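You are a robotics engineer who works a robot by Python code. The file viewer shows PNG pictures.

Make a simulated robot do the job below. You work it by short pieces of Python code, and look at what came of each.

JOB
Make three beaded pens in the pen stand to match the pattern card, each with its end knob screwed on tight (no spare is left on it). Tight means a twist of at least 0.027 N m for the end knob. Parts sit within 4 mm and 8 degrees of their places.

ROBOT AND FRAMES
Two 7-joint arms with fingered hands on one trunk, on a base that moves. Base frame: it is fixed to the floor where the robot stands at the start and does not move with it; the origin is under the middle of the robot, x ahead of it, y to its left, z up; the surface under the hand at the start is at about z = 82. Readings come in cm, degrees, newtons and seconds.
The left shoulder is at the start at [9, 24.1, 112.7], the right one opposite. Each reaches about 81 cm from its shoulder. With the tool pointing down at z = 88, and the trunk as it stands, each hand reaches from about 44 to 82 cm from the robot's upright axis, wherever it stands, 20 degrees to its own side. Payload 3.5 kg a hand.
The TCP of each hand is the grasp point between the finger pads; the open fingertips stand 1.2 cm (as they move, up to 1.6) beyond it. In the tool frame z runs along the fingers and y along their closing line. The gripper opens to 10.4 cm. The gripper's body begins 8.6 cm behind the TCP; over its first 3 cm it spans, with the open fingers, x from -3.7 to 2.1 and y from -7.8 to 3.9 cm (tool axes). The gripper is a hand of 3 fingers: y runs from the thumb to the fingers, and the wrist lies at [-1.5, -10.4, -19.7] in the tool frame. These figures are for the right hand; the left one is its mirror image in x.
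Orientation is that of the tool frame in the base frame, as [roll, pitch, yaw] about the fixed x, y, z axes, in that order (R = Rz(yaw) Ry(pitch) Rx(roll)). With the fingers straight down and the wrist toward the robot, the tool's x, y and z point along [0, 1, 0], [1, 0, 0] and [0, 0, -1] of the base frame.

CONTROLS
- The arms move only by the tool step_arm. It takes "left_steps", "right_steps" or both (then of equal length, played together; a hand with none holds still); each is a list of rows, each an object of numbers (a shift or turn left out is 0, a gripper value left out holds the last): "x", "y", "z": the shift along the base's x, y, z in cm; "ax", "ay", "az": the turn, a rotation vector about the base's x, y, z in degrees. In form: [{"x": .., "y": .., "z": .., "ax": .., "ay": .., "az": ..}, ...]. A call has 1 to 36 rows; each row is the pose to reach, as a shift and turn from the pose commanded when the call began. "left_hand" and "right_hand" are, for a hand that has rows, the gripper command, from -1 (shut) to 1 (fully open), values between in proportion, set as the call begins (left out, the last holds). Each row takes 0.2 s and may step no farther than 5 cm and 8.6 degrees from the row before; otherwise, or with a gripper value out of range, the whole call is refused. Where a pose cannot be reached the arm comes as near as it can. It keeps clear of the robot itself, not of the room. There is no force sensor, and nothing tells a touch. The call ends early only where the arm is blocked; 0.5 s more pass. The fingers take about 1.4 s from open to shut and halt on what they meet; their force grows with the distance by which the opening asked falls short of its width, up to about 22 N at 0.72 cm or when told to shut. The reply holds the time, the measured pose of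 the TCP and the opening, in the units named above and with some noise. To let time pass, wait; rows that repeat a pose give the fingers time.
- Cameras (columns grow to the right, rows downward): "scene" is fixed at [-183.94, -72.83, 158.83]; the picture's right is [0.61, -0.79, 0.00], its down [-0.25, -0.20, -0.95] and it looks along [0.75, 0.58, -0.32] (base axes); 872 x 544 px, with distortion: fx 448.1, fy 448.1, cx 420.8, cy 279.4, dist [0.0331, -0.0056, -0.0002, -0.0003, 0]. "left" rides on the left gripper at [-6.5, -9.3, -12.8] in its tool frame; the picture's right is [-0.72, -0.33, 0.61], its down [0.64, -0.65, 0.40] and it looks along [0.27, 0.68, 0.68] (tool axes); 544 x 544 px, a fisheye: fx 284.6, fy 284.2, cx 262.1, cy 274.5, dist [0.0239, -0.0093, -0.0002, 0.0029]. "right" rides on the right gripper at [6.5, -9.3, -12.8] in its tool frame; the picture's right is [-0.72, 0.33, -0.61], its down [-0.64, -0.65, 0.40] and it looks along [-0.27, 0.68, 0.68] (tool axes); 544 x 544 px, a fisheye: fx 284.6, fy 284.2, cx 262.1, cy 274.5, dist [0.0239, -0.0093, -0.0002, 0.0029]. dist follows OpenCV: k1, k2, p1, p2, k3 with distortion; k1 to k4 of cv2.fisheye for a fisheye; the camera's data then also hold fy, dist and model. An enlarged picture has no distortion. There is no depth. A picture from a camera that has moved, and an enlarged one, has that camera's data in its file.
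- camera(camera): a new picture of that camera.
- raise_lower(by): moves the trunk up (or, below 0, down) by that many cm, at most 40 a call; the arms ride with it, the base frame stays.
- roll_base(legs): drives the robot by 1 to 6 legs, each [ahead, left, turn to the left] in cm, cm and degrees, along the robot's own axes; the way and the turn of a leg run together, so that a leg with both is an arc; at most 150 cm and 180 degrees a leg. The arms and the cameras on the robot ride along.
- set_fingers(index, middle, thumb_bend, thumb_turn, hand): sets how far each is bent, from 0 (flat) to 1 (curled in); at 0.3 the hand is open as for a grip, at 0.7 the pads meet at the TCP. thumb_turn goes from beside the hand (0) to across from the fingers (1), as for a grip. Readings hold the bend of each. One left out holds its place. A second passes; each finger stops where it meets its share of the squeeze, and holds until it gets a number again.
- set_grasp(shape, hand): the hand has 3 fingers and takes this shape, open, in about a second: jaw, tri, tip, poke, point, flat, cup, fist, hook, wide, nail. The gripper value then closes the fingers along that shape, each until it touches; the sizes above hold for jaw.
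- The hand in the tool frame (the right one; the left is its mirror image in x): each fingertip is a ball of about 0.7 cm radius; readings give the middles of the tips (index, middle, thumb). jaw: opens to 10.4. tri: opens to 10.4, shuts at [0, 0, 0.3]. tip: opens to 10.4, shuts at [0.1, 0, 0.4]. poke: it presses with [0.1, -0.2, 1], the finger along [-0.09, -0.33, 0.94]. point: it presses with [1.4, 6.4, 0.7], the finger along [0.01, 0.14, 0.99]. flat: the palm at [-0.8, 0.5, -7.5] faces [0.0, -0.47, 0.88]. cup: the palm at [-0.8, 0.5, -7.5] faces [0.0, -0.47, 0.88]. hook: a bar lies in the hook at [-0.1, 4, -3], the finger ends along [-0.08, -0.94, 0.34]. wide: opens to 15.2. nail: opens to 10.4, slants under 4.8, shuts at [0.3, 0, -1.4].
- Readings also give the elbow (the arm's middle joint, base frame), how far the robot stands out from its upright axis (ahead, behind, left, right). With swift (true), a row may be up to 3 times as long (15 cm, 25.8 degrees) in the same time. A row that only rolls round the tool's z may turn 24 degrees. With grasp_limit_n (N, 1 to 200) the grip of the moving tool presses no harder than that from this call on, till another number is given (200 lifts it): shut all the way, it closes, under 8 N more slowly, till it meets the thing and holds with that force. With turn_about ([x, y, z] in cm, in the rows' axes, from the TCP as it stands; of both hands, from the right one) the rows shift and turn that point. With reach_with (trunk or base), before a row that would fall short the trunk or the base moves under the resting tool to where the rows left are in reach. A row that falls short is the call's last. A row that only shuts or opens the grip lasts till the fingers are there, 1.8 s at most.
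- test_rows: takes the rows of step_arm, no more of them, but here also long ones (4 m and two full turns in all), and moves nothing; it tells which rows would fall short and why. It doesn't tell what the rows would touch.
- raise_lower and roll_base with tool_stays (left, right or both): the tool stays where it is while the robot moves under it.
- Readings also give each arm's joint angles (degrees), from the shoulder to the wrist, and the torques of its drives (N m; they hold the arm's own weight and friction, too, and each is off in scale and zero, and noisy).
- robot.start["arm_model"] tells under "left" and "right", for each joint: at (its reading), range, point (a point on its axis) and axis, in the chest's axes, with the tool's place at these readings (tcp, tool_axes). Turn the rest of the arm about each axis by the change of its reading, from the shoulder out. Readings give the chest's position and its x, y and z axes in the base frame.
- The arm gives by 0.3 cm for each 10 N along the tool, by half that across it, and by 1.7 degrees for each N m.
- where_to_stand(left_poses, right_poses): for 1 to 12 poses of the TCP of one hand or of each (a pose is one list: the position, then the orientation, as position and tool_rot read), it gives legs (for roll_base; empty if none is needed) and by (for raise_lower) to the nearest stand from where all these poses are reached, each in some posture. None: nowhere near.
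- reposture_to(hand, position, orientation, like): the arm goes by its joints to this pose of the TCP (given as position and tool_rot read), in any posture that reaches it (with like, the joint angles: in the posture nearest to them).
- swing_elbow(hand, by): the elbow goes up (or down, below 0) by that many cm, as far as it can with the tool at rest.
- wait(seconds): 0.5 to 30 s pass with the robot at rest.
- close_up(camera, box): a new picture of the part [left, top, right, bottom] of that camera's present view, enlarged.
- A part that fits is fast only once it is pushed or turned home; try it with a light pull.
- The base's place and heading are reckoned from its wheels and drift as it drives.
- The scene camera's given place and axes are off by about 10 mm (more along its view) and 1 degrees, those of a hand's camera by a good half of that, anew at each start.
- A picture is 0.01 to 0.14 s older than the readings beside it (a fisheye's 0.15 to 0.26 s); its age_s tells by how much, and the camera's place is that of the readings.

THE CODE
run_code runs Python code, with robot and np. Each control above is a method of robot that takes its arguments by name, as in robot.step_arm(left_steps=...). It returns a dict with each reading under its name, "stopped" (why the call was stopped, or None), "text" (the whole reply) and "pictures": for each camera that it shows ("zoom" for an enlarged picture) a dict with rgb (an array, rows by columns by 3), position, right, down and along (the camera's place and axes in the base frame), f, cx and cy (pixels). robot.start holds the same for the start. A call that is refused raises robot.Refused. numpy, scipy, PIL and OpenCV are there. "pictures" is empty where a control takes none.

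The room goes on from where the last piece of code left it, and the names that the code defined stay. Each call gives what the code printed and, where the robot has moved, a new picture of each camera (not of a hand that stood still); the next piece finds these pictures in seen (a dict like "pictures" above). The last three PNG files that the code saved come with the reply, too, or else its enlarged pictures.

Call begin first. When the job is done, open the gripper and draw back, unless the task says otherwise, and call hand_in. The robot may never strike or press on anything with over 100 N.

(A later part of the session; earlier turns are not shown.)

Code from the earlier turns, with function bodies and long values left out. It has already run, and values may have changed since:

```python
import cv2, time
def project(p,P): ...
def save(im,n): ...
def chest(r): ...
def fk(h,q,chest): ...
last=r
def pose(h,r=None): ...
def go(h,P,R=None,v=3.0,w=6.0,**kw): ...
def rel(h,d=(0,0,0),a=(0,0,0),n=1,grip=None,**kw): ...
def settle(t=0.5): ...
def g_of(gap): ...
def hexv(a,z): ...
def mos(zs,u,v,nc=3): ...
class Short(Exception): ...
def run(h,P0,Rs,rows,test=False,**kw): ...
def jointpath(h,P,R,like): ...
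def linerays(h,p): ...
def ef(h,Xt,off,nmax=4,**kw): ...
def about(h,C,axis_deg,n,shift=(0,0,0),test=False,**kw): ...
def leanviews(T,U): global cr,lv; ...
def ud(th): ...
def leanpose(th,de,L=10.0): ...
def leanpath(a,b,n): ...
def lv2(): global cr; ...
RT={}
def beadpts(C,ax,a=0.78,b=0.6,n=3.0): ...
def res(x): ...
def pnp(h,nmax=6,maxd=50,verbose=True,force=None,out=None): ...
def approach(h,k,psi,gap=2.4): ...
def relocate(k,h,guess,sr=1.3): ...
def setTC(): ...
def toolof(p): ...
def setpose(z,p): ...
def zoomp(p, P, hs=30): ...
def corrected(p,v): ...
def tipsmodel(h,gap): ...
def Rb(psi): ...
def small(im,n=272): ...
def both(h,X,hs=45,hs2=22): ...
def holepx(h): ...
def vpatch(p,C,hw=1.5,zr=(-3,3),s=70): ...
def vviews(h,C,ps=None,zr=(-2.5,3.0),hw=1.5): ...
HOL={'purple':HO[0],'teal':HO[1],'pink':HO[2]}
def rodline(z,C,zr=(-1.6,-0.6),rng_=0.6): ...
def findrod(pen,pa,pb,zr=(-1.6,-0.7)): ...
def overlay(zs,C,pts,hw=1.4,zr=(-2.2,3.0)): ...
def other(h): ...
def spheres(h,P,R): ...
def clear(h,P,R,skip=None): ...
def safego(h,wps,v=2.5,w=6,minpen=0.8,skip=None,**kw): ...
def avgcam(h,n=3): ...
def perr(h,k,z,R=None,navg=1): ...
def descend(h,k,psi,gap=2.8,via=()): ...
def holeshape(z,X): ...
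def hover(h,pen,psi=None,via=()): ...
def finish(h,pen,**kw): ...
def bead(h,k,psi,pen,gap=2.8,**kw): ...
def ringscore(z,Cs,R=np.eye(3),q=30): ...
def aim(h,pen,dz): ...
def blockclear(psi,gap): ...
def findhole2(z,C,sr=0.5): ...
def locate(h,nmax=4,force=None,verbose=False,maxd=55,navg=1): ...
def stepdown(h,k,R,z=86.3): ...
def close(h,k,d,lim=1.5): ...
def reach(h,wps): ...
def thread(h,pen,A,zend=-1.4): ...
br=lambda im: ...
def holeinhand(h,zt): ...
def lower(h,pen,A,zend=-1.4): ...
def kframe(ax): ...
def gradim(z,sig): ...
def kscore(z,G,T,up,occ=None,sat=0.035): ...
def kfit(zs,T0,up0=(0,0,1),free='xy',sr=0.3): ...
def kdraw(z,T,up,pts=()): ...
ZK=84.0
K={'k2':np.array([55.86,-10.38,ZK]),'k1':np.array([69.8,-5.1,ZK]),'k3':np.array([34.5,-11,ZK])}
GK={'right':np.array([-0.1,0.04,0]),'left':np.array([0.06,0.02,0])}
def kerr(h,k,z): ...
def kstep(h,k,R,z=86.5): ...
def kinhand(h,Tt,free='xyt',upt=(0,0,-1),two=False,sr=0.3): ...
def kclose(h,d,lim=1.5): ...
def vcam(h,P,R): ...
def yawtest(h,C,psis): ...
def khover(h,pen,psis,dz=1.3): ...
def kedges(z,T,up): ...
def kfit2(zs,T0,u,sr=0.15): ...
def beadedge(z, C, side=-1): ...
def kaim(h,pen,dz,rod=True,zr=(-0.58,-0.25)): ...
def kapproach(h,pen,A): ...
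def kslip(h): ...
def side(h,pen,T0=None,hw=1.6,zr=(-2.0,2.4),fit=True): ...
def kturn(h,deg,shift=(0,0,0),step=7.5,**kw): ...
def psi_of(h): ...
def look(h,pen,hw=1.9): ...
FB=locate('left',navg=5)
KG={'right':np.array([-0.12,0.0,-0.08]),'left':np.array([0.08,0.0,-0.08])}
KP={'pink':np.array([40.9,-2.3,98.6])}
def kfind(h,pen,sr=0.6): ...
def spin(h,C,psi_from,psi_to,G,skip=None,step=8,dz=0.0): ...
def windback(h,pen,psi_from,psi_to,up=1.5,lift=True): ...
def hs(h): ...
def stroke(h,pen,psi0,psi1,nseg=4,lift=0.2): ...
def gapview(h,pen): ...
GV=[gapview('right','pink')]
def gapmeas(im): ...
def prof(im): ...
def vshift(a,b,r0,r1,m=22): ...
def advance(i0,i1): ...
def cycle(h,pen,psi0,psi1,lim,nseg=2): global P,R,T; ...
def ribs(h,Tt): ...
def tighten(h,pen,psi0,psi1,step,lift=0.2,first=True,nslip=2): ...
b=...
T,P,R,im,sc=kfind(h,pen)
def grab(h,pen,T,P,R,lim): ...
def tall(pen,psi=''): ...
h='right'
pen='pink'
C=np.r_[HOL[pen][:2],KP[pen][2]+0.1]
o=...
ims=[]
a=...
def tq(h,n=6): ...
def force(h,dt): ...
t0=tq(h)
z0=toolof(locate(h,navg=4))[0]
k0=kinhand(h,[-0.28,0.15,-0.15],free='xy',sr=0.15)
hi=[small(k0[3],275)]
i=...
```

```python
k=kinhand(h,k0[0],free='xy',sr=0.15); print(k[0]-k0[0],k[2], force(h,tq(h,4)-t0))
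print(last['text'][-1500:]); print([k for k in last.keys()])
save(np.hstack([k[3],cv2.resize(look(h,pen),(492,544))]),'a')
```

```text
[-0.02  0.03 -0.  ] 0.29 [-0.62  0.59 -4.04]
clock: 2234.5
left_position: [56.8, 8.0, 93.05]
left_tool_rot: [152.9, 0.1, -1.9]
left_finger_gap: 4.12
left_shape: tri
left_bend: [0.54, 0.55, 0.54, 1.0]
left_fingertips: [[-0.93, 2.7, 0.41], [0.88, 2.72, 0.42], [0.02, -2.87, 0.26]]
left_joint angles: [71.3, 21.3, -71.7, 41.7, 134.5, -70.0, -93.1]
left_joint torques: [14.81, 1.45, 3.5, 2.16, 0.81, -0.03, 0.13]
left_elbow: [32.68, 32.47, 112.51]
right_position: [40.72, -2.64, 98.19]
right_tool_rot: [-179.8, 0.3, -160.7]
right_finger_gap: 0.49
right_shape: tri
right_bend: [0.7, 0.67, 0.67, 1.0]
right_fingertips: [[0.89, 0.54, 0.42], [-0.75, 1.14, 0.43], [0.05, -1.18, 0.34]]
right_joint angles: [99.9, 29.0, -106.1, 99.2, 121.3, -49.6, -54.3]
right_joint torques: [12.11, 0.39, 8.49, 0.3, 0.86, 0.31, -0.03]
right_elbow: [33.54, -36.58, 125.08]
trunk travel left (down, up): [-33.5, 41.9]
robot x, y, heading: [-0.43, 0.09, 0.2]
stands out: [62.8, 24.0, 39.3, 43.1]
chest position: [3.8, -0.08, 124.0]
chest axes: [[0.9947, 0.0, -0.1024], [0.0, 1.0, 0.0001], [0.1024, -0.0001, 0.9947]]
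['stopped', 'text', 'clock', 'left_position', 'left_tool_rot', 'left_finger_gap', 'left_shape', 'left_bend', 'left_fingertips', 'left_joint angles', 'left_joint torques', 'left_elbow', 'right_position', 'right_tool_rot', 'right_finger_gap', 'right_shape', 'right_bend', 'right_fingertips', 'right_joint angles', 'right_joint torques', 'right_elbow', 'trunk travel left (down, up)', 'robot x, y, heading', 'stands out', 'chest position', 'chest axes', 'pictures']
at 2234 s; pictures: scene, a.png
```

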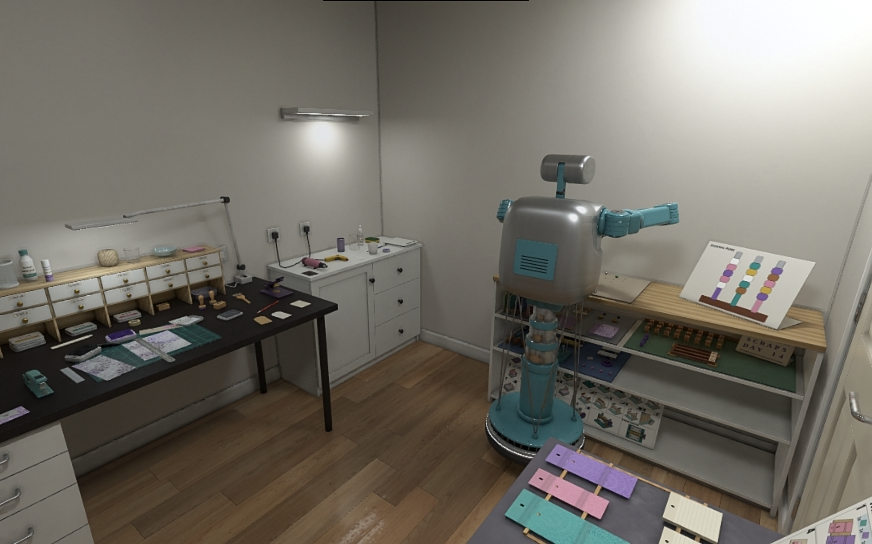

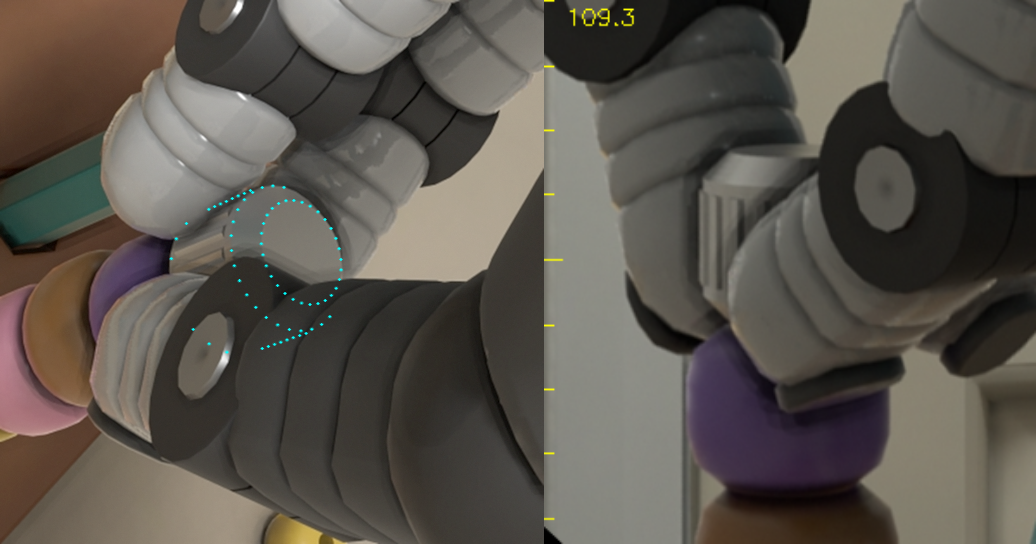

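```python
def angles(pen):
    # knurl phase and barrel edge angle as seen by the side camera
    T0=KP[pen]; D=np.linalg.norm(T0-FB['position']); z=zoomp(FB,T0-[0,0,0.6],int(np.clip(400/D,12,40)))
    Tb,_,sc=kfit([z],T0,free='xyz',sr=0.15); im,e,ss,zs=vpatch(z,Tb,0.8,(-1.05,-0.55),200)
    g=im.astype(np.float32).mean((0,2)); th=np.radians(np.arange(-42,42,0.25)); pr=np.interp(0.715*np.sin(th),ss,g); pr=pr-cv2.GaussianBlur(pr[None].astype(np.float32),(0,0),24)[0]
    c=(pr*np.hanning(len(pr))*np.exp(-1j*24*th)).sum(); ph=-np.degrees(np.angle(c))/24
    Cb=np.r_[HOL[pen][:2],88.5]; zb=zoomp(FB,Cb,int(np.clip(600/D,14,40))); ib,e,s2,_=vpatch(zb,Cb,1.0,(-0.4,0.6),160)
    return ph,abs(c),np.vstack([im,ib])
rel(h,[0,0,0.05]); windback(h,pen,109,185); T,P,R,im,sc=kfind(h,pen); KP[pen]=T; GV.append(gapview(h,pen)); a1=angles(pen); print(a1[:2],advance(GV[-2],GV[-1]))
KG['right']=np.array([-0.1,0.0,-0.05])
grab(h,pen,T,P,R,14); print(last[h+'_fingertips'])
C=np.r_[HOL[pen][:2],KP[pen][2]+0.05]; go(h,C-Rb(185)@KG[h],Rb(185),v=0.2); settle(); ims=[tall(pen,185)]; a=185
for i in range(4):
    spin(h,C,a,a-12,KG[h],skip=pen,step=4); a-=12; ims.append(tall(pen,a)); print(a,last[h+'_fingertips'],last[h+'_joint torques'][4:])
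save(np.hstack(ims),'a')
windback(h,pen,a,185); T,P,R,im,sc=kfind(h,pen); KP[pen]=T; GV.append(gapview(h,pen)); a2=angles(pen); print(a2[:2],advance(GV[-2],GV[-1]))
save(np.hstack([a1[2],a2[2]]),'b'); save(np.hstack(GV[-3:]),'c')
```

```text
knob [40.88 -2.52 98.46] ray miss 0.15 0.38 0.43
(np.float64(-1.7528249848713233), np.float64(199.23410326945003)) 0.024
 pre-close [-0.09  0.03  0.18] 0.487
 pre-close [0.07 0.   0.1 ] 0.502
[[0.91, 0.98, 0.35], [-0.91, 0.93, 0.27], [0.04, -0.96, 0.34]]
173 [[0.83, 1.0, 0.31], [-0.88, 0.9, 0.46], [0.01, -0.9, 0.27]] [0.89, -0.32, 0.05]
161 [[0.8, 0.52, 0.21], [-1.05, 0.36, 0.16], [0.19, 0.18, -0.1]] [1.28, -0.13, 0.01]
149 [[0.78, 0.17, 0.06], [-0.93, 0.1, 0.04], [0.09, 0.38, -0.17]] [1.01, -0.09, -0.01]
137 [[0.85, 0.15, 0.08], [-0.94, 0.16, 0.11], [0.19, 0.26, -0.02]] [0.69, -0.01, -0.02]
knob [40.11 -2.61 98.44] ray miss 0.93 0.32 0.45
(np.float64(4.6147443689018), np.float64(277.81960296198827)) -0.023
at 2263 s; pictures: scene, right, a.png, b.png, c.png
```

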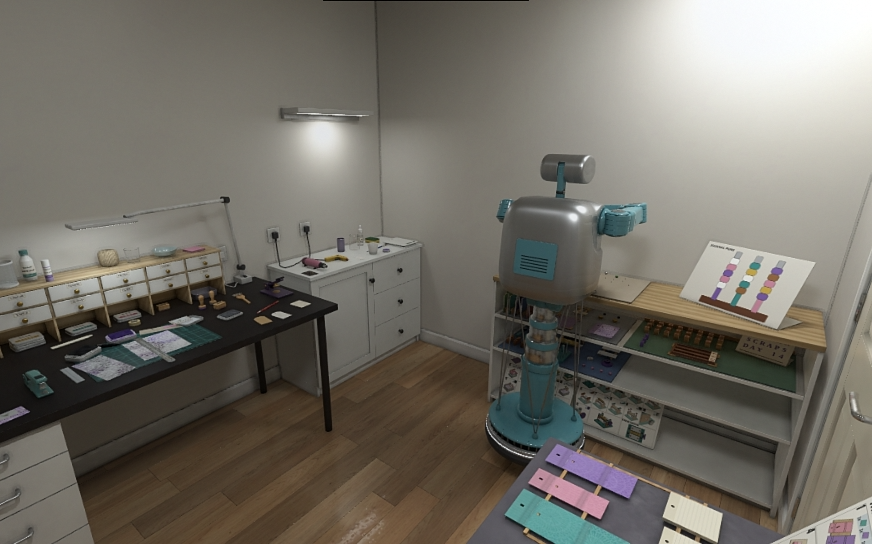

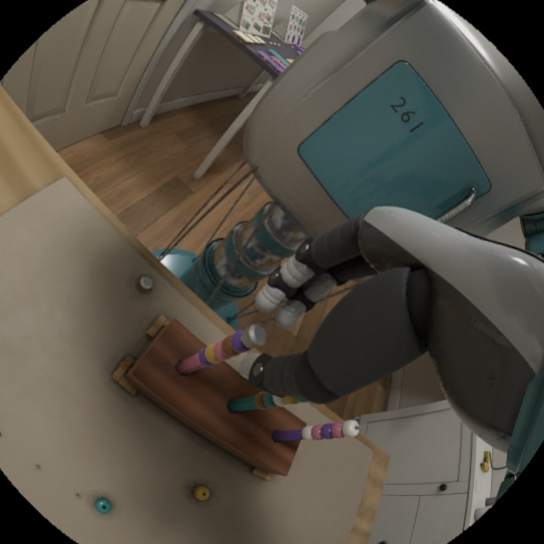

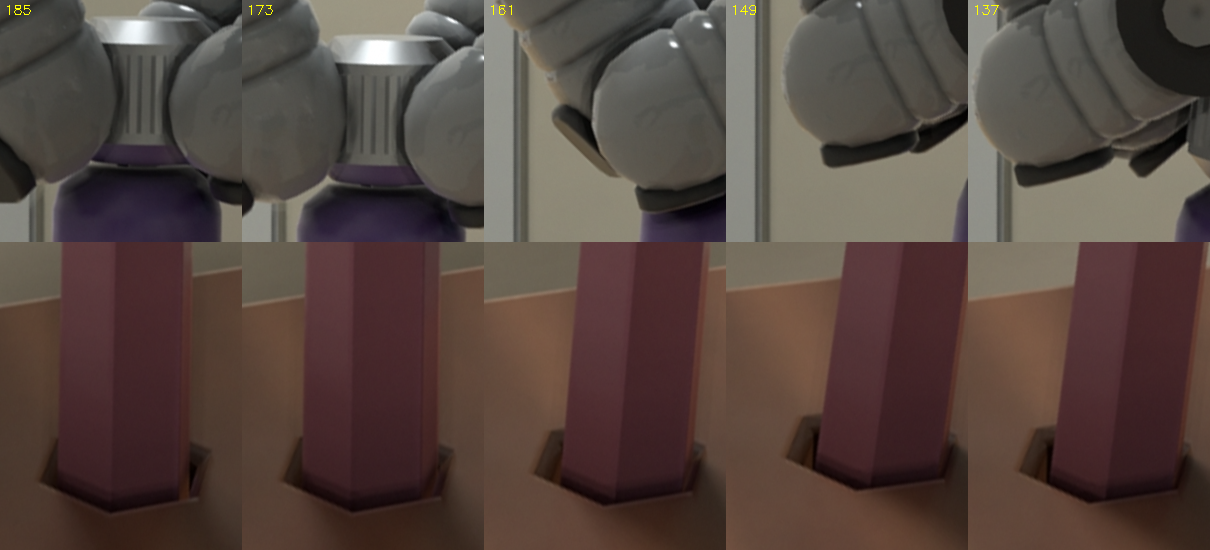

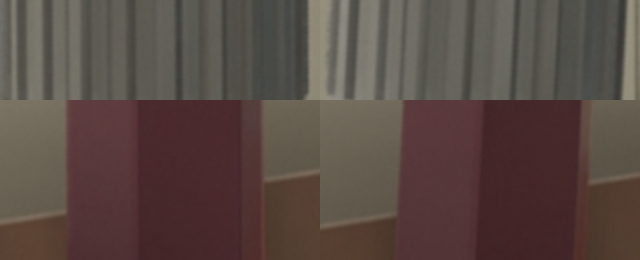

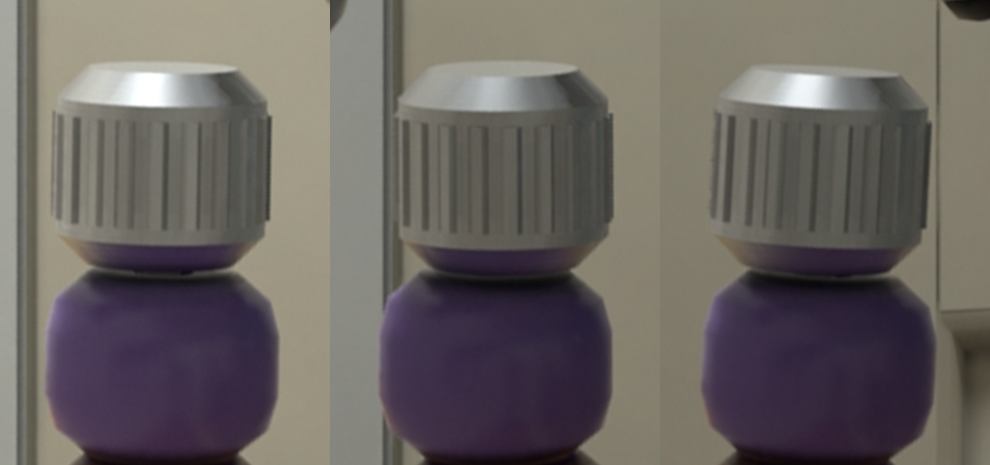

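```python
pb=locate('left',navg=4,verbose=True)
z=zoomp(pb,[40.7,3.8,88],120); im=z['rgb'].copy()
for X in [[37.2,-6.2,86.97],[44.25,-6.2,86.97],[44.25,13.8,86.97],[37.2,13.8,86.97]]+[np.r_[HOL[k][:2],86.97] for k in HOL]:
    u,v=project(z,np.array(X)); cv2.circle(im,(int(u),int(v)),3,(0,255,0),1)
pa=locate('right',navg=4,verbose=True); z2=zoomp(pa,[40.7,3.8,87],140); im2=z2['rgb'].copy()
for X in [[37.2,-6.2,86.97],[44.25,-6.2,86.97],[44.25,13.8,86.97],[37.2,13.8,86.97]]+[np.r_[HOL[k][:2],86.97] for k in HOL]:
    u,v=project(z2,np.array(X)); cv2.circle(im2,(int(u),int(v)),3,(0,255,0),1)
save(np.hstack([im,im2,cv2.resize(tall('pink'),(239,544))]),'a')
```

```text
loc left ['ye1', 'te2', 'gr'] [-0.14  0.07 -0.03  0.    0.   -0.04] maxres 0.4
loc right ['ye1'] [ 0.02  0.21  0.04  0.01 -0.   -0.  ] maxres 0.1
at 2263 s; pictures: a.png
```

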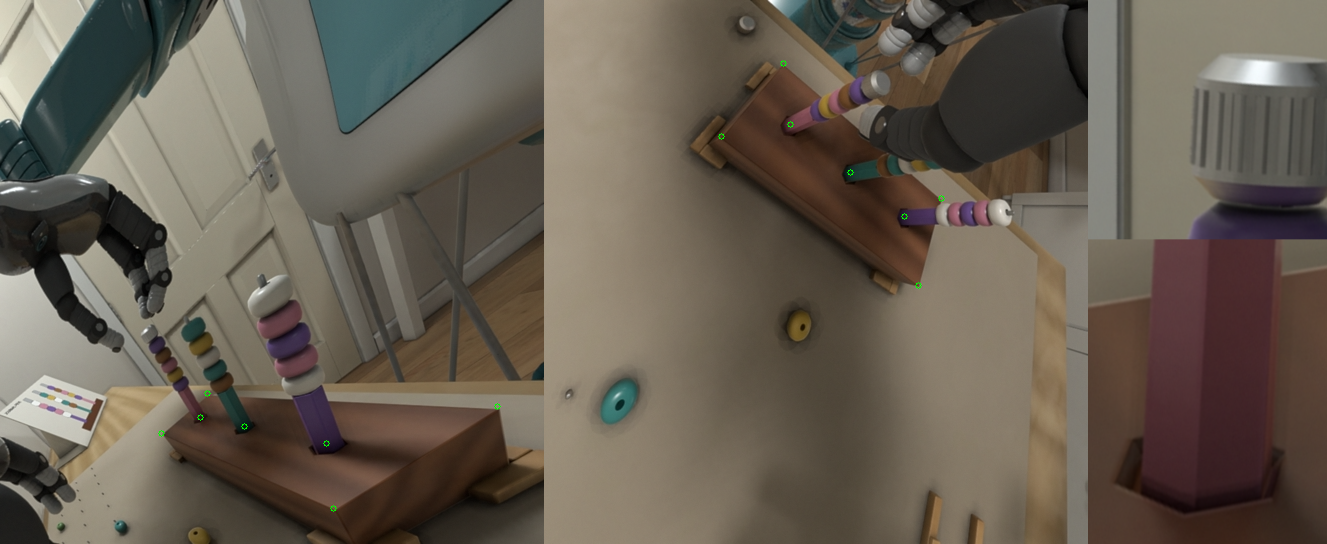

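```python
KP[pen]=np.array([40.2,-2.4,98.46]); T,P,R,im,sc=kfind(h,pen,sr=0.45); save(im,'c')
assert sc>0.33
KG['right']=np.array([-0.1,0.0,0.1])
grab(h,pen,T,P,R,3.0); print(last[h+'_fingertips'])
C=np.r_[HOL[pen][:2],KP[pen][2]+0.35]; go(h,C-Rb(185)@KG[h],Rb(185),v=0.2); rel(h,[0,0,-0.1]); rel(h,[0,0,-0.1]); t0=tq(h,8); z0=toolof(locate(h,navg=4))[0]
k0=kinhand(h,KG[h],free='xy',sr=0.3); print(k0[:3]); k=k0; ims=[look(h,pen)]; tot=0
for i in range(9):
    rel(h,[0,0,-0.12],n=2); tot+=0.12; t=tq(h,6); F=force(h,t-t0); z1=toolof(locate(h,navg=4))[0]; k=kinhand(h,k[0],free='xy',sr=0.15); ims.append(look(h,pen))
    print(i,'F',F,'dz',round(z1[2]-z0[2],2),'knob in hand',k[0]-k0[0],k[2],np.round(np.array(last[h+'_fingertips'])[:,2].mean(),2))
    if np.linalg.norm(F)>10 or abs(k[0][0]-k0[0][0])>0.45: break
for j in range(2):
    rel(h,[0,0,0.25],n=2); k=kinhand(h,k[0],free='xy',sr=0.15); print('up',k[0]-k0[0],k[2]); ims.append(look(h,pen))
save(np.vstack([np.hstack(ims[:6]),np.hstack((ims[6:]+[ims[0]*0]*6)[:6])]),'a')
```

```text
knob [40.14 -2.64 98.46] ray miss 0.12 0.49 0.41
 pre-close [-0.13  0.1   0.01] 0.495
 pre-close [-0.03  0.    0.06] 0.498
[[0.85, 0.93, 0.32], [-0.85, 0.83, 0.37], [0.02, -1.42, 0.29]]
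(array([-0.1 , -0.02,  0.1 ]), array([ 0.,  0., -1.]), np.float64(0.31))
0 F [-0.17  0.07  1.8 ] dz -0.02 knob in hand [ 0.   0.1 -0. ] 0.245 0.34
1 F [-0.41  0.56  2.9 ] dz -0.08 knob in hand [-0.05  0.06  0.  ] 0.286 0.39
2 F [0.01 0.32 3.42] dz -0.17 knob in hand [-0.06  0.22 -0.  ] 0.303 0.36
3 F [-0.08  0.27  3.6 ] dz -0.28 knob in hand [-0.1   0.28 -0.  ] 0.299 0.35
4 F [-0.05  0.21  3.65] dz -0.29 knob in hand [-0.13  0.32 -0.  ] 0.269 0.38
5 F [-0.09  0.24  4.11] dz -0.4 knob in hand [-0.15  0.41 -0.  ] 0.289 0.36
6 F [-0.33  0.53  4.35] dz -0.48 knob in hand [-0.23  0.49 -0.  ] 0.322 0.35
7 F [ 0.3  -0.06  3.39] dz -0.77 knob in hand [-0.36  0.71 -0.  ] 0.266 0.37
8 F [ 0.   -0.16  2.92] dz -0.78 knob in hand [-0.42  0.81 -0.  ] 0.28 0.35
up [-0.43  0.78 -0.  ] 0.287
up [-0.42  0.78 -0.  ] 0.283
at 2311 s; pictures: scene, right, c.png, a.png
```

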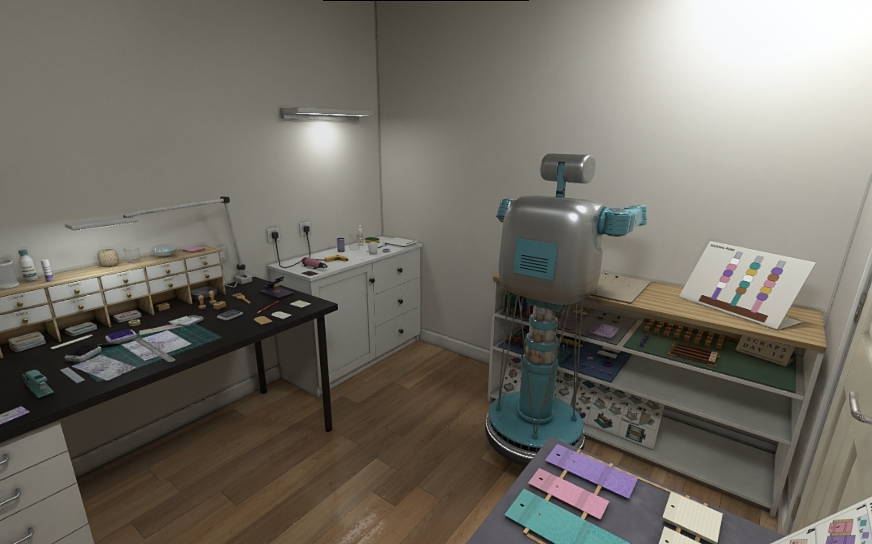

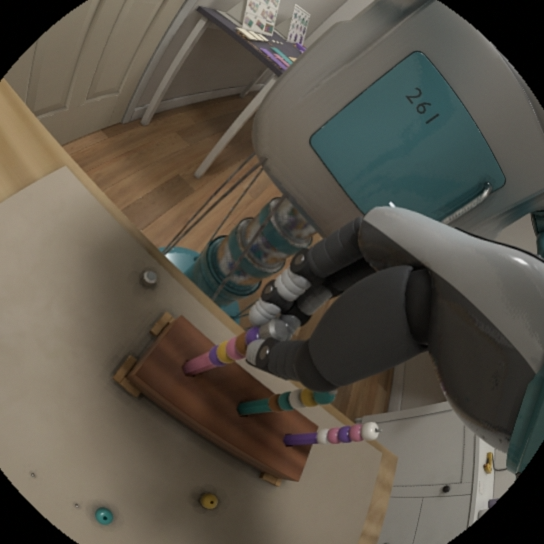

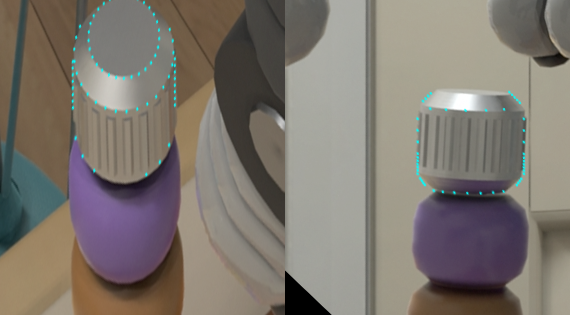

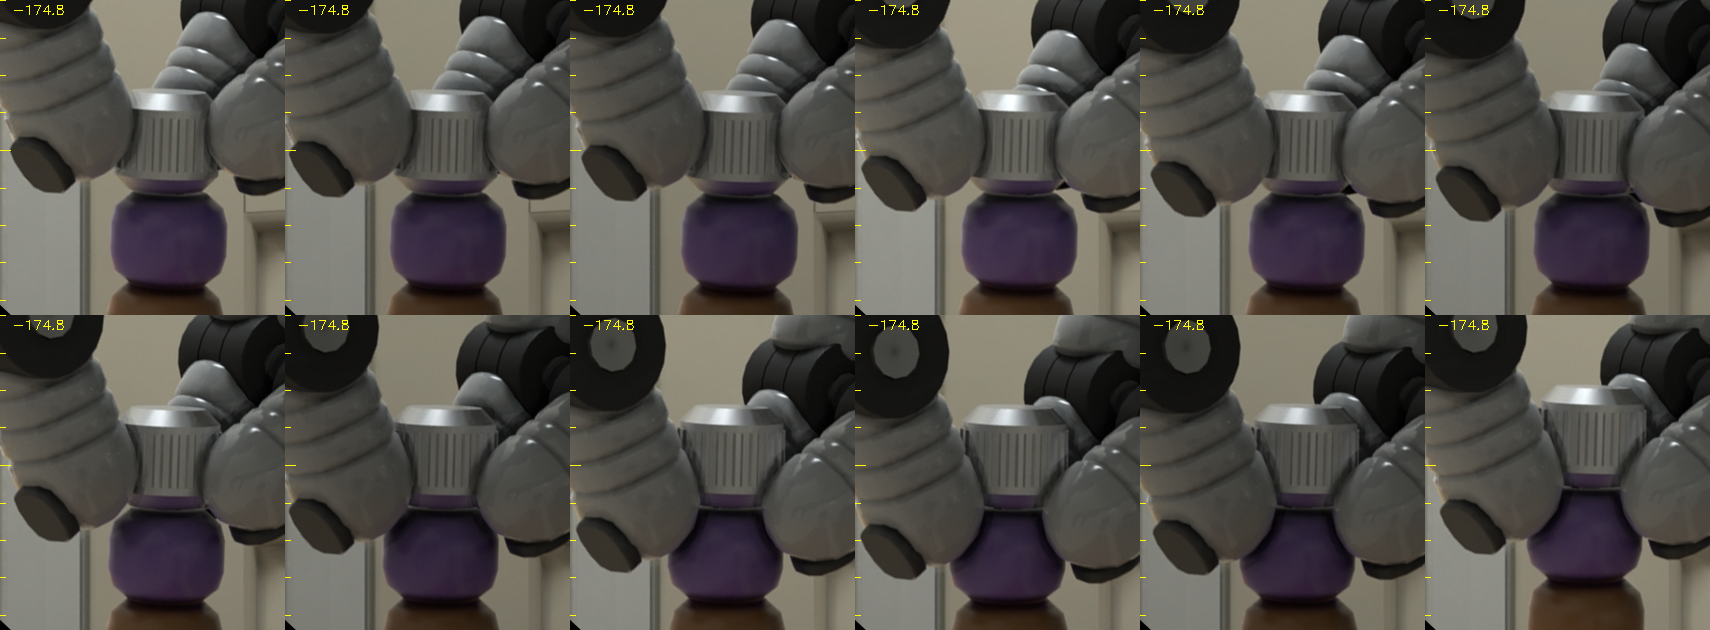

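```python
rel(h,[0,0,-0.25],n=2); rel(h,grip=g_of(2.8)); settle(); rel(h,[0,0,2.0],n=3); settle()
KG['right']=np.array([-0.05,0.0,-0.15])
def tipsq(h):
    t=np.array(last[h+'_fingertips']); return round(float(t[:2,1].mean()-t[2,1]),2),round(float(t[0,1]-t[1,1]),2)
def final(h,pen,psi0,lim,deg,step=7.5):
    global T,P,R
    T,P,R,im,sc=kfind(h,pen); KP[pen]=T
    if sc<0.33: save(im,'c'); raise Short()
    grab(h,pen,T,P,R,3.5); C=np.r_[HOL[pen][:2],KP[pen][2]+0.05]; go(h,C-Rb(psi0)@KG[h],Rb(psi0),v=0.2)
    rel(h,grip=-1,grasp_limit_n=lim); settle(); ims=[tall(pen,psi0)]; a=psi0; print('start',tipsq(h))
    for i in range(int(round(deg/step))):
        kt=KG[h]; about(h,pose(h)[0]+pose(h)[1]@kt,[0,0,-step],2); a-=step; q=tipsq(h); print(' ',a,q,end='')
        if q[0]<1.55 or abs(q[1])>0.75: print(' grip wanders'); break
        ims.append(tall(pen,a))
    rel(h,grip=g_of(2.8)); settle(); print(); st=max(1,len(ims)//6); save(np.hstack(ims[::st][:7]),'a'); return a
a=final(h,pen,185,3.5,75)
rel(h,[0,0,1.5],n=2); windback(h,pen,a,185,lift=False); a1=angles(pen)
a=final(h,pen,185,7,45)
```

```text
knob [40.39 -2.81 98.45] ray miss 0.1 0.53 0.44
 pre-close [-0.1   0.03 -0.02] 0.504
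 pre-close [ 0.01  0.02 -0.06] 0.516
start (2.09, 0.02)
  177.5 (2.11, 0.02)  170.0 (2.32, -0.12)  162.5 (2.26, -0.11)  155.0 (2.26, -0.11)  147.5 (2.28, -0.04)  140.0 (2.28, -0.04)  132.5 (2.13, 0.02)  125.0 (2.13, 0.03)  117.5 (2.16, -0.09)  110.0 (2.12, -0.01)
knob [40.5  -2.55 98.46] ray miss 0.07 0.53 0.45
 pre-close [-0.12  0.   -0.09] 0.534
 pre-close [-0.12  0.   -0.1 ] 0.541
start (2.09, -0.13)
  177.5 (2.09, -0.13)  170.0 (2.12, -0.13)  162.5 (2.1, -0.17)  155.0 (2.13, -0.11)  147.5 (2.1, -0.11)  140.0 (2.04, -0.15)
at 2355 s; pictures: scene, right, a.png
```

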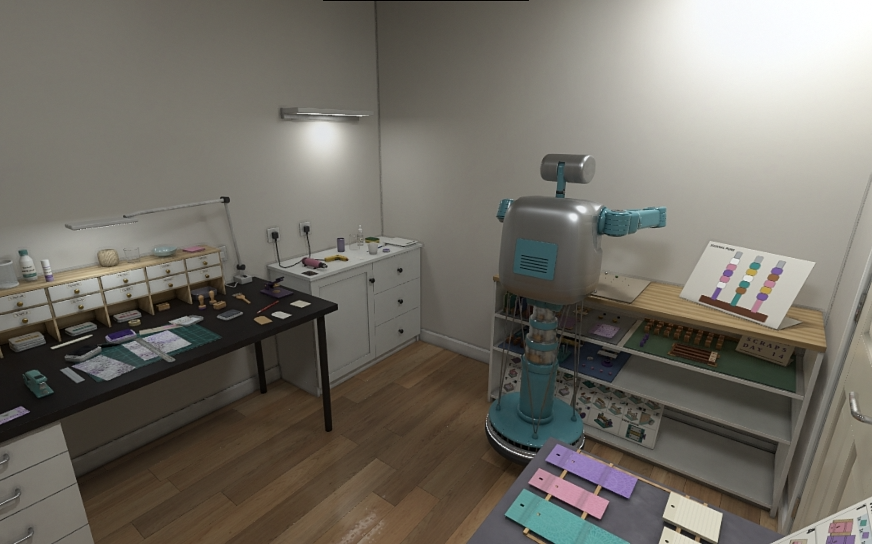

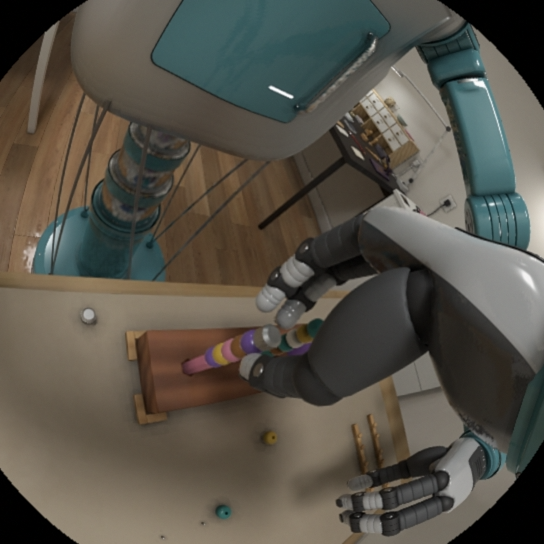

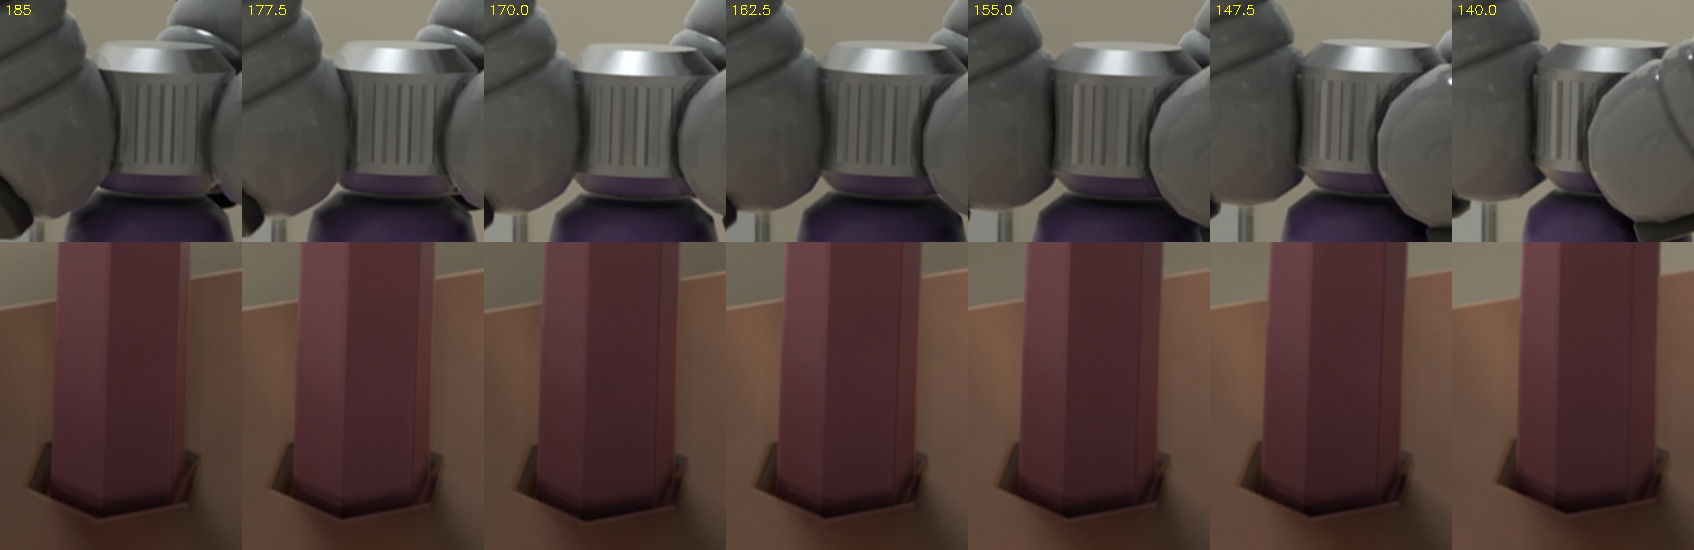

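```python
def ang2(pen,T0):
    D=np.linalg.norm(T0-FB['position']); z=zoomp(FB,T0-[0,0,0.6],int(np.clip(400/D,12,40)))
    im,e,ss,zs=vpatch(z,T0,1.0,(-1.6,0.3),150); g=im.astype(np.float32).mean(2)
    # lateral centre from the mirror symmetry of the top face
    Tb,_,sc=kfit([z],T0,free='xyz',sr=0.225); c0=(Tb-T0)@e; dz=Tb[2]-T0[2]
    r=(zs<dz-0.45)&(zs>dz-0.95); pr0=g[r].mean(0); th=np.radians(np.arange(-30,30,0.25)); pr=np.interp(c0+0.715*np.sin(th),ss,pr0); pr=pr-cv2.GaussianBlur(pr[None].astype(np.float32),(0,0),24)[0]
    c=(pr*np.hanning(len(pr))*np.exp(-1j*24*th)).sum(); ph=-np.degrees(np.angle(c))/24
    Cb=np.r_[HOL[pen][:2],88.0]; zb=zoomp(FB,Cb,int(np.clip(600/D,14,40))); ib,e,s2,_=vpatch(zb,Cb,1.0,(-0.15,0.15),150)
    gp=np.sqrt((np.gradient(cv2.GaussianBlur(ib.astype(np.float32),(0,0),1).mean(0),axis=0)**2).sum(1))
    iL=np.argmax(gp*((s2>-0.9)&(s2<-0.4))); iE=np.argmax(gp*((s2>s2[iL]+0.15)&(s2<s2[iL]+0.65)))
    return round(ph,1),round(abs(c)),round(s2[iE]-s2[iL],3),np.vstack([im,ib]),Tb
rel(h,[0,0,1.5],n=2); windback(h,pen,a,195,lift=False)
T,P,R,im,sc=kfind(h,pen); KP[pen]=T; assert sc>0.33
grab(h,pen,T,P,R,3.5); C=np.r_[HOL[pen][:2],KP[pen][2]+0.05]; go(h,C-Rb(195)@KG[h],Rb(195),v=0.2); rel(h,grip=-1,grasp_limit_n=7); settle()
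a=195; o=ang2(pen,C); ims=[o[3]]; print(a,o[:3],tipsq(h))
for i in range(13):
    about(h,pose(h)[0]+pose(h)[1]@KG[h],[0,0,-5],2); a-=5; q=tipsq(h)
    if q[0]<1.55 or abs(q[1])>0.75: print(' grip wanders',q); break
    o=ang2(pen,o[4]); ims.append(o[3]); print(a,o[:3],q,np.array(last[h+'_fingertips'])[:,0])
rel(h,grip=g_of(2.8)); settle(); o=ang2(pen,o[4]); print('open',o[:3])
ims=[small(i,240) if False else cv2.resize(i,None,fx=0.8,fy=0.8) for i in ims]; ims+= [ims[0]*0]*(14-len(ims))
save(np.vstack([np.hstack(ims[:7]),np.hstack(ims[7:14])]),'a')
```

```text
knob [40.52 -2.6  98.48] ray miss 0.14 0.45 0.44
 pre-close [ 0.05 -0.05  0.06] 0.515
195 (np.float64(-4.0), 112, np.float64(0.427)) (2.08, -0.06)
190 (np.float64(-2.5), 194, np.float64(0.4)) (2.0, 0.09) [ 0.88 -0.89  0.  ]
185 (np.float64(-1.3), 263, np.float64(0.387)) (2.08, -0.05) [ 0.88 -0.87 -0.07]
180 (np.float64(0.8), 537, np.float64(0.38)) (2.13, -0.05) [ 0.88 -0.87 -0.09]
175 (np.float64(-1.4), 207, np.float64(0.36)) (2.04, 0.04) [ 0.88 -0.88 -0.05]
170 (np.float64(5.5), 225, np.float64(0.367)) (2.05, -0.09) [ 0.88 -0.96 -0.1 ]
165 (np.float64(-5.8), 388, np.float64(0.353)) (2.2, -0.09) [ 0.88 -0.96  0.02]
160 (np.float64(-6.3), 575, np.float64(0.347)) (1.98, -0.09) [ 0.88 -0.96  0.02]
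155 (np.float64(4.5), 514, np.float64(0.327)) (1.98, -0.09) [ 0.88 -0.96  0.02]
150 (np.float64(5.6), 524, np.float64(0.327)) (2.05, -0.22) [ 0.91 -0.96  0.17]
145 (np.float64(0.2), 467, np.float64(0.333)) (1.99, -0.22) [ 0.91 -0.96  0.  ]
140 (np.float64(0.4), 428, np.float64(0.327)) (2.1, -0.22) [ 0.91 -0.96 -0.12]
135 (np.float64(2.2), 40, np.float64(0.32)) (2.1, -0.22) [ 0.91 -0.96 -0.12]
130 (np.float64(1.2), 22, np.float64(0.313)) (2.16, -0.11) [ 0.9  -0.96 -0.12]
open (np.float64(-2.3), 19, np.float64(0.4))
at 2378 s; pictures: scene, right, a.png
```

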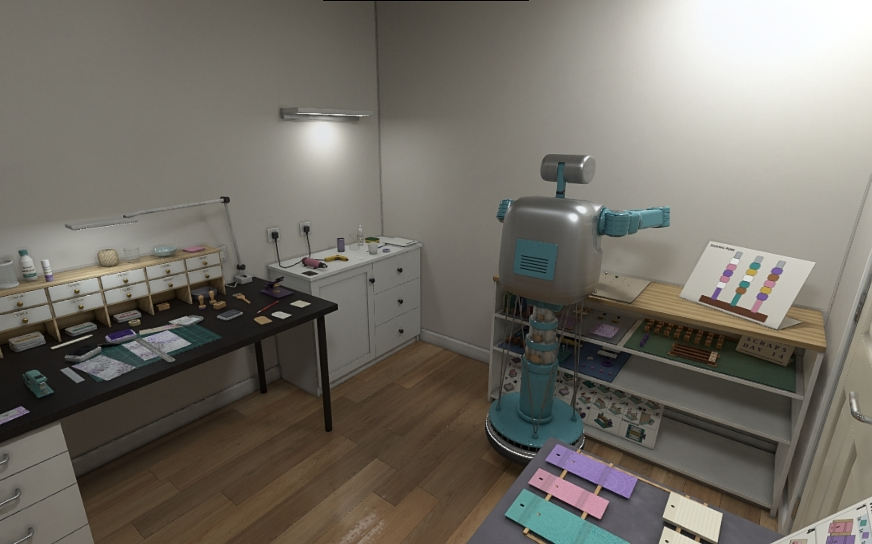

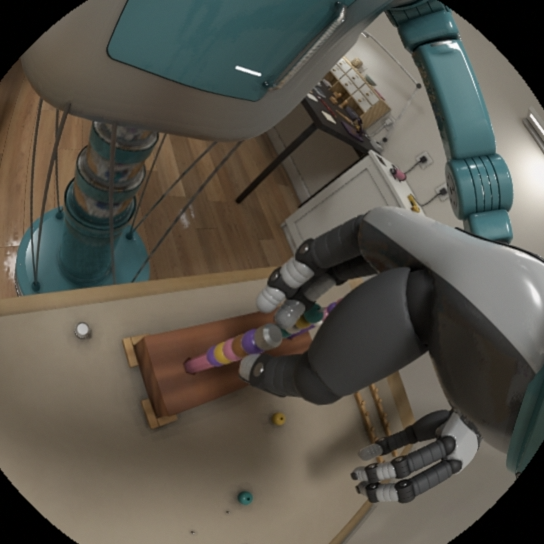

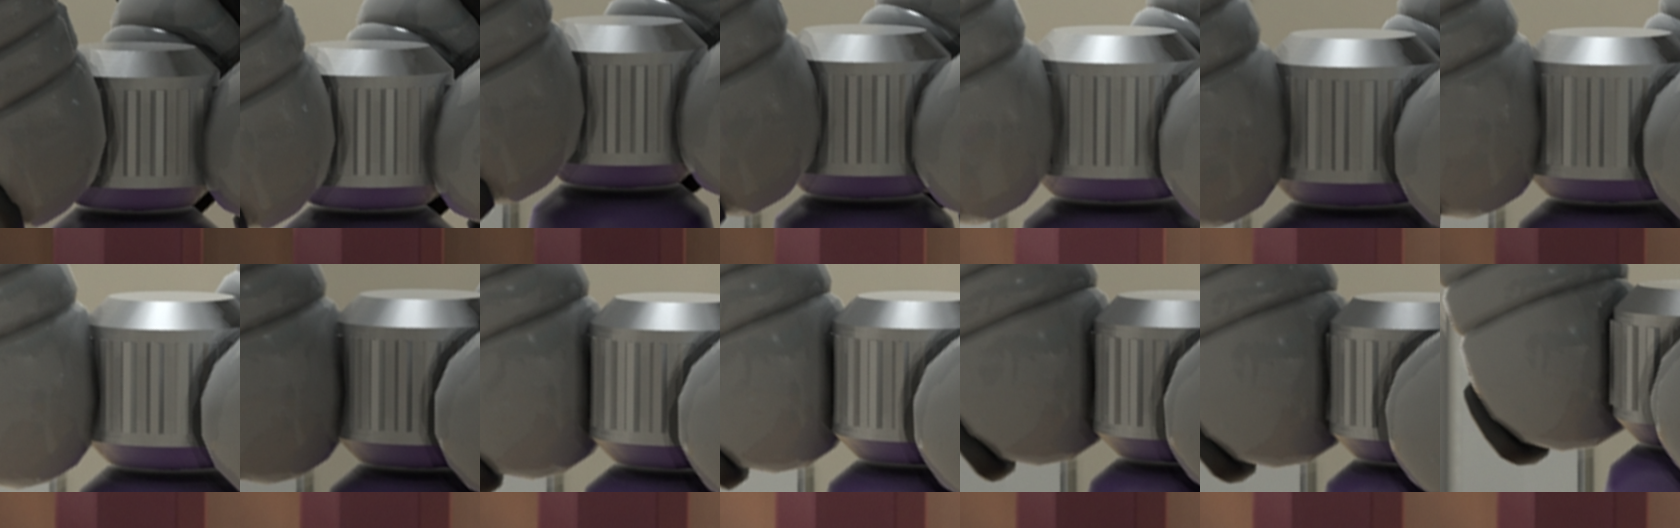

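```python
rel(h,[0,0,3.8],n=3); RT['pink']=np.r_[KP['pink'][:2],97.67]
safego(h,[(np.array([42,-12,102]),Rb(80))]); settle()
pa=locate(h,navg=3,verbose=True); z=zoomp(pa,K['k3'],30); T,u,sc=kfit([z],K['k3'],sr=0.9); print(T,sc); K['k3']=T; save(kdraw(z,T,u)['rgb'],'a')
for psi in (45,60,75,90,110,130):
    Rk=Rb(psi); Pk=np.r_[T[:2],84.15]; print(psi,clear(h,Pk,Rk),reach(h,[(np.r_[Pk[:2],100],Rk),(Pk,Rk)]))
```

```text
loc right ['te2', 'ye1'] [ 0.03 -0.06 -0.07 -0.    0.01 -0.05] maxres 0.6
[ 34.94 -10.82  84.  ] 0.442
45 {'pens': 3.9, 'stand': 0.2, 'xmax': 39.5, 'hand': 21.2} every row is in reach
60 {'pens': 4.0, 'stand': 0.2, 'xmax': 38.8, 'hand': 21.2} every row is in reach
75 {'pens': 4.0, 'stand': 0.1, 'xmax': 39.0, 'hand': 21.3} every row is in reach
90 {'pens': 4.4, 'stand': 0.5, 'xmax': 41.7, 'hand': 21.6} every row is in reach
110 {'pens': 5.3, 'stand': 1.8, 'xmax': 45.2, 'hand': 22.1} every row is in reach
130 {'pens': 5.8, 'stand': 3.2, 'xmax': 48.1, 'hand': 21.4} every row is in reach
at 2382 s; pictures: scene, right, a.png
```

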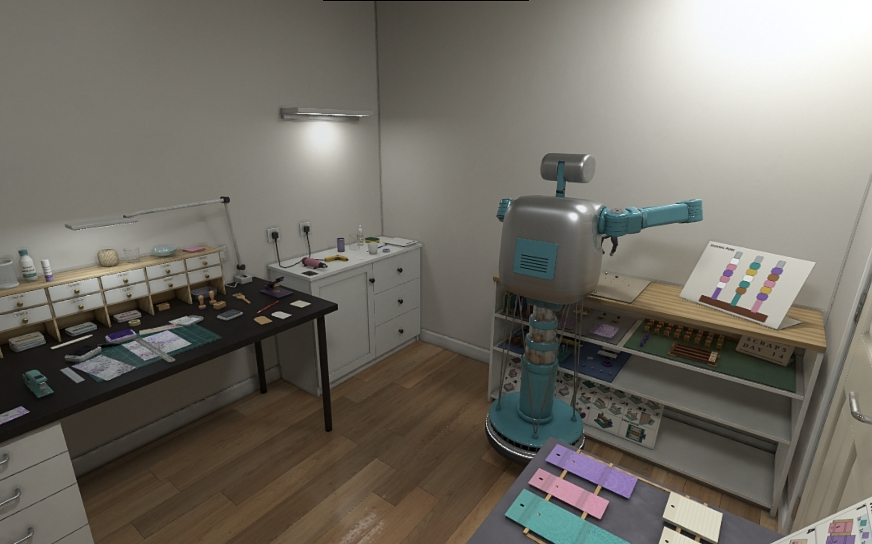

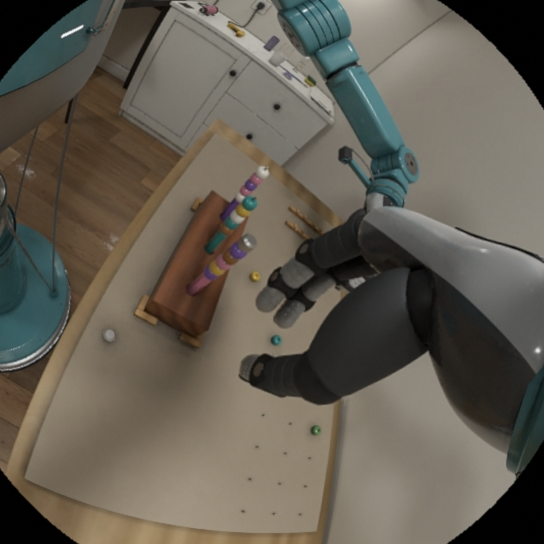

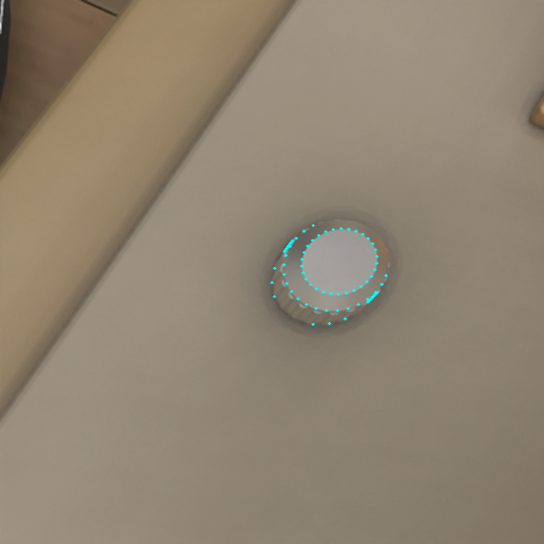

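```python
ZT=84.13; Rk=Rb(125); xy=K['k3'][:2]-(Rk@GK['right'])[:2]
safego('right',[(np.r_[xy[0]+1,xy[1]-1,100],Rk),(np.r_[xy,89],Rk,2),(np.r_[xy,86.5],Rk,0.6)],grip=g_of(2.7),grasp_limit_n=1.5); settle()
d,im=kstep('right','k3',Rk); save(im,'b')
def kclose(h,d,lim=1.5):
    zt=ZT-d[2]-ZK
    if last[h+'_finger_gap']>2.3: rel(h,grip=g_of(1.6)); settle()
    rel(h,grip=-1,grasp_limit_n=lim); settle(); print('closed gap',last[h+'_finger_gap'],last[h+'_joint torques'][0])
    for i in range(6):
        if last[h+'_finger_gap']<1.3: break
        rel(h,[0,0,0.05]); settle(0.8); zt+=0.04; print('  eased: gap',last[h+'_finger_gap'],last[h+'_joint torques'][0])
    a=kinhand(h,GK[h]+[0,0,zt]); print(a[:3])
    rel(h,[0,0,0.3],n=3); rel(h,[0,0,0.9],n=3); b=kinhand(h,a[0]); print(b[:3],'gap',last[h+'_finger_gap'])
    save(np.hstack([a[3],b[3]]),'a'); return b
kb=kclose('right',d)
```

```text
86.5 [0.4  0.05 0.05] [ 34.93 -10.78  84.  ] 0.375 ['te2'] rot [-0.16  0.09  0.13] 10.2
  85.3 [0.11 0.02 0.04] [ 34.92 -10.77  84.  ] 0.49 ['te2'] rot [-0.15  0.11  0.2 ] 9.96
  84.55 [-0.04  0.03  0.01] [ 34.93 -10.74  84.  ] 0.579 ['te2'] rot [-0.19  0.11  0.27] 10.07
  84.13 [-0.07 -0.01  0.01] [ 34.92 -10.76  84.  ] 0.577 ['te2'] rot [-0.05  0.11  0.18] 9.94
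closed gap 0.78 9.32
(array([-0.04,  0.13,  0.12]), array([ 0.04,  0.  , -1.  ]), np.float64(0.339))
(array([-0.04,  0.14,  0.12]), array([ 0.06,  0.03, -1.  ]), np.float64(0.347)) gap 0.79
at 2397 s; pictures: scene, right, b.png, a.png
```

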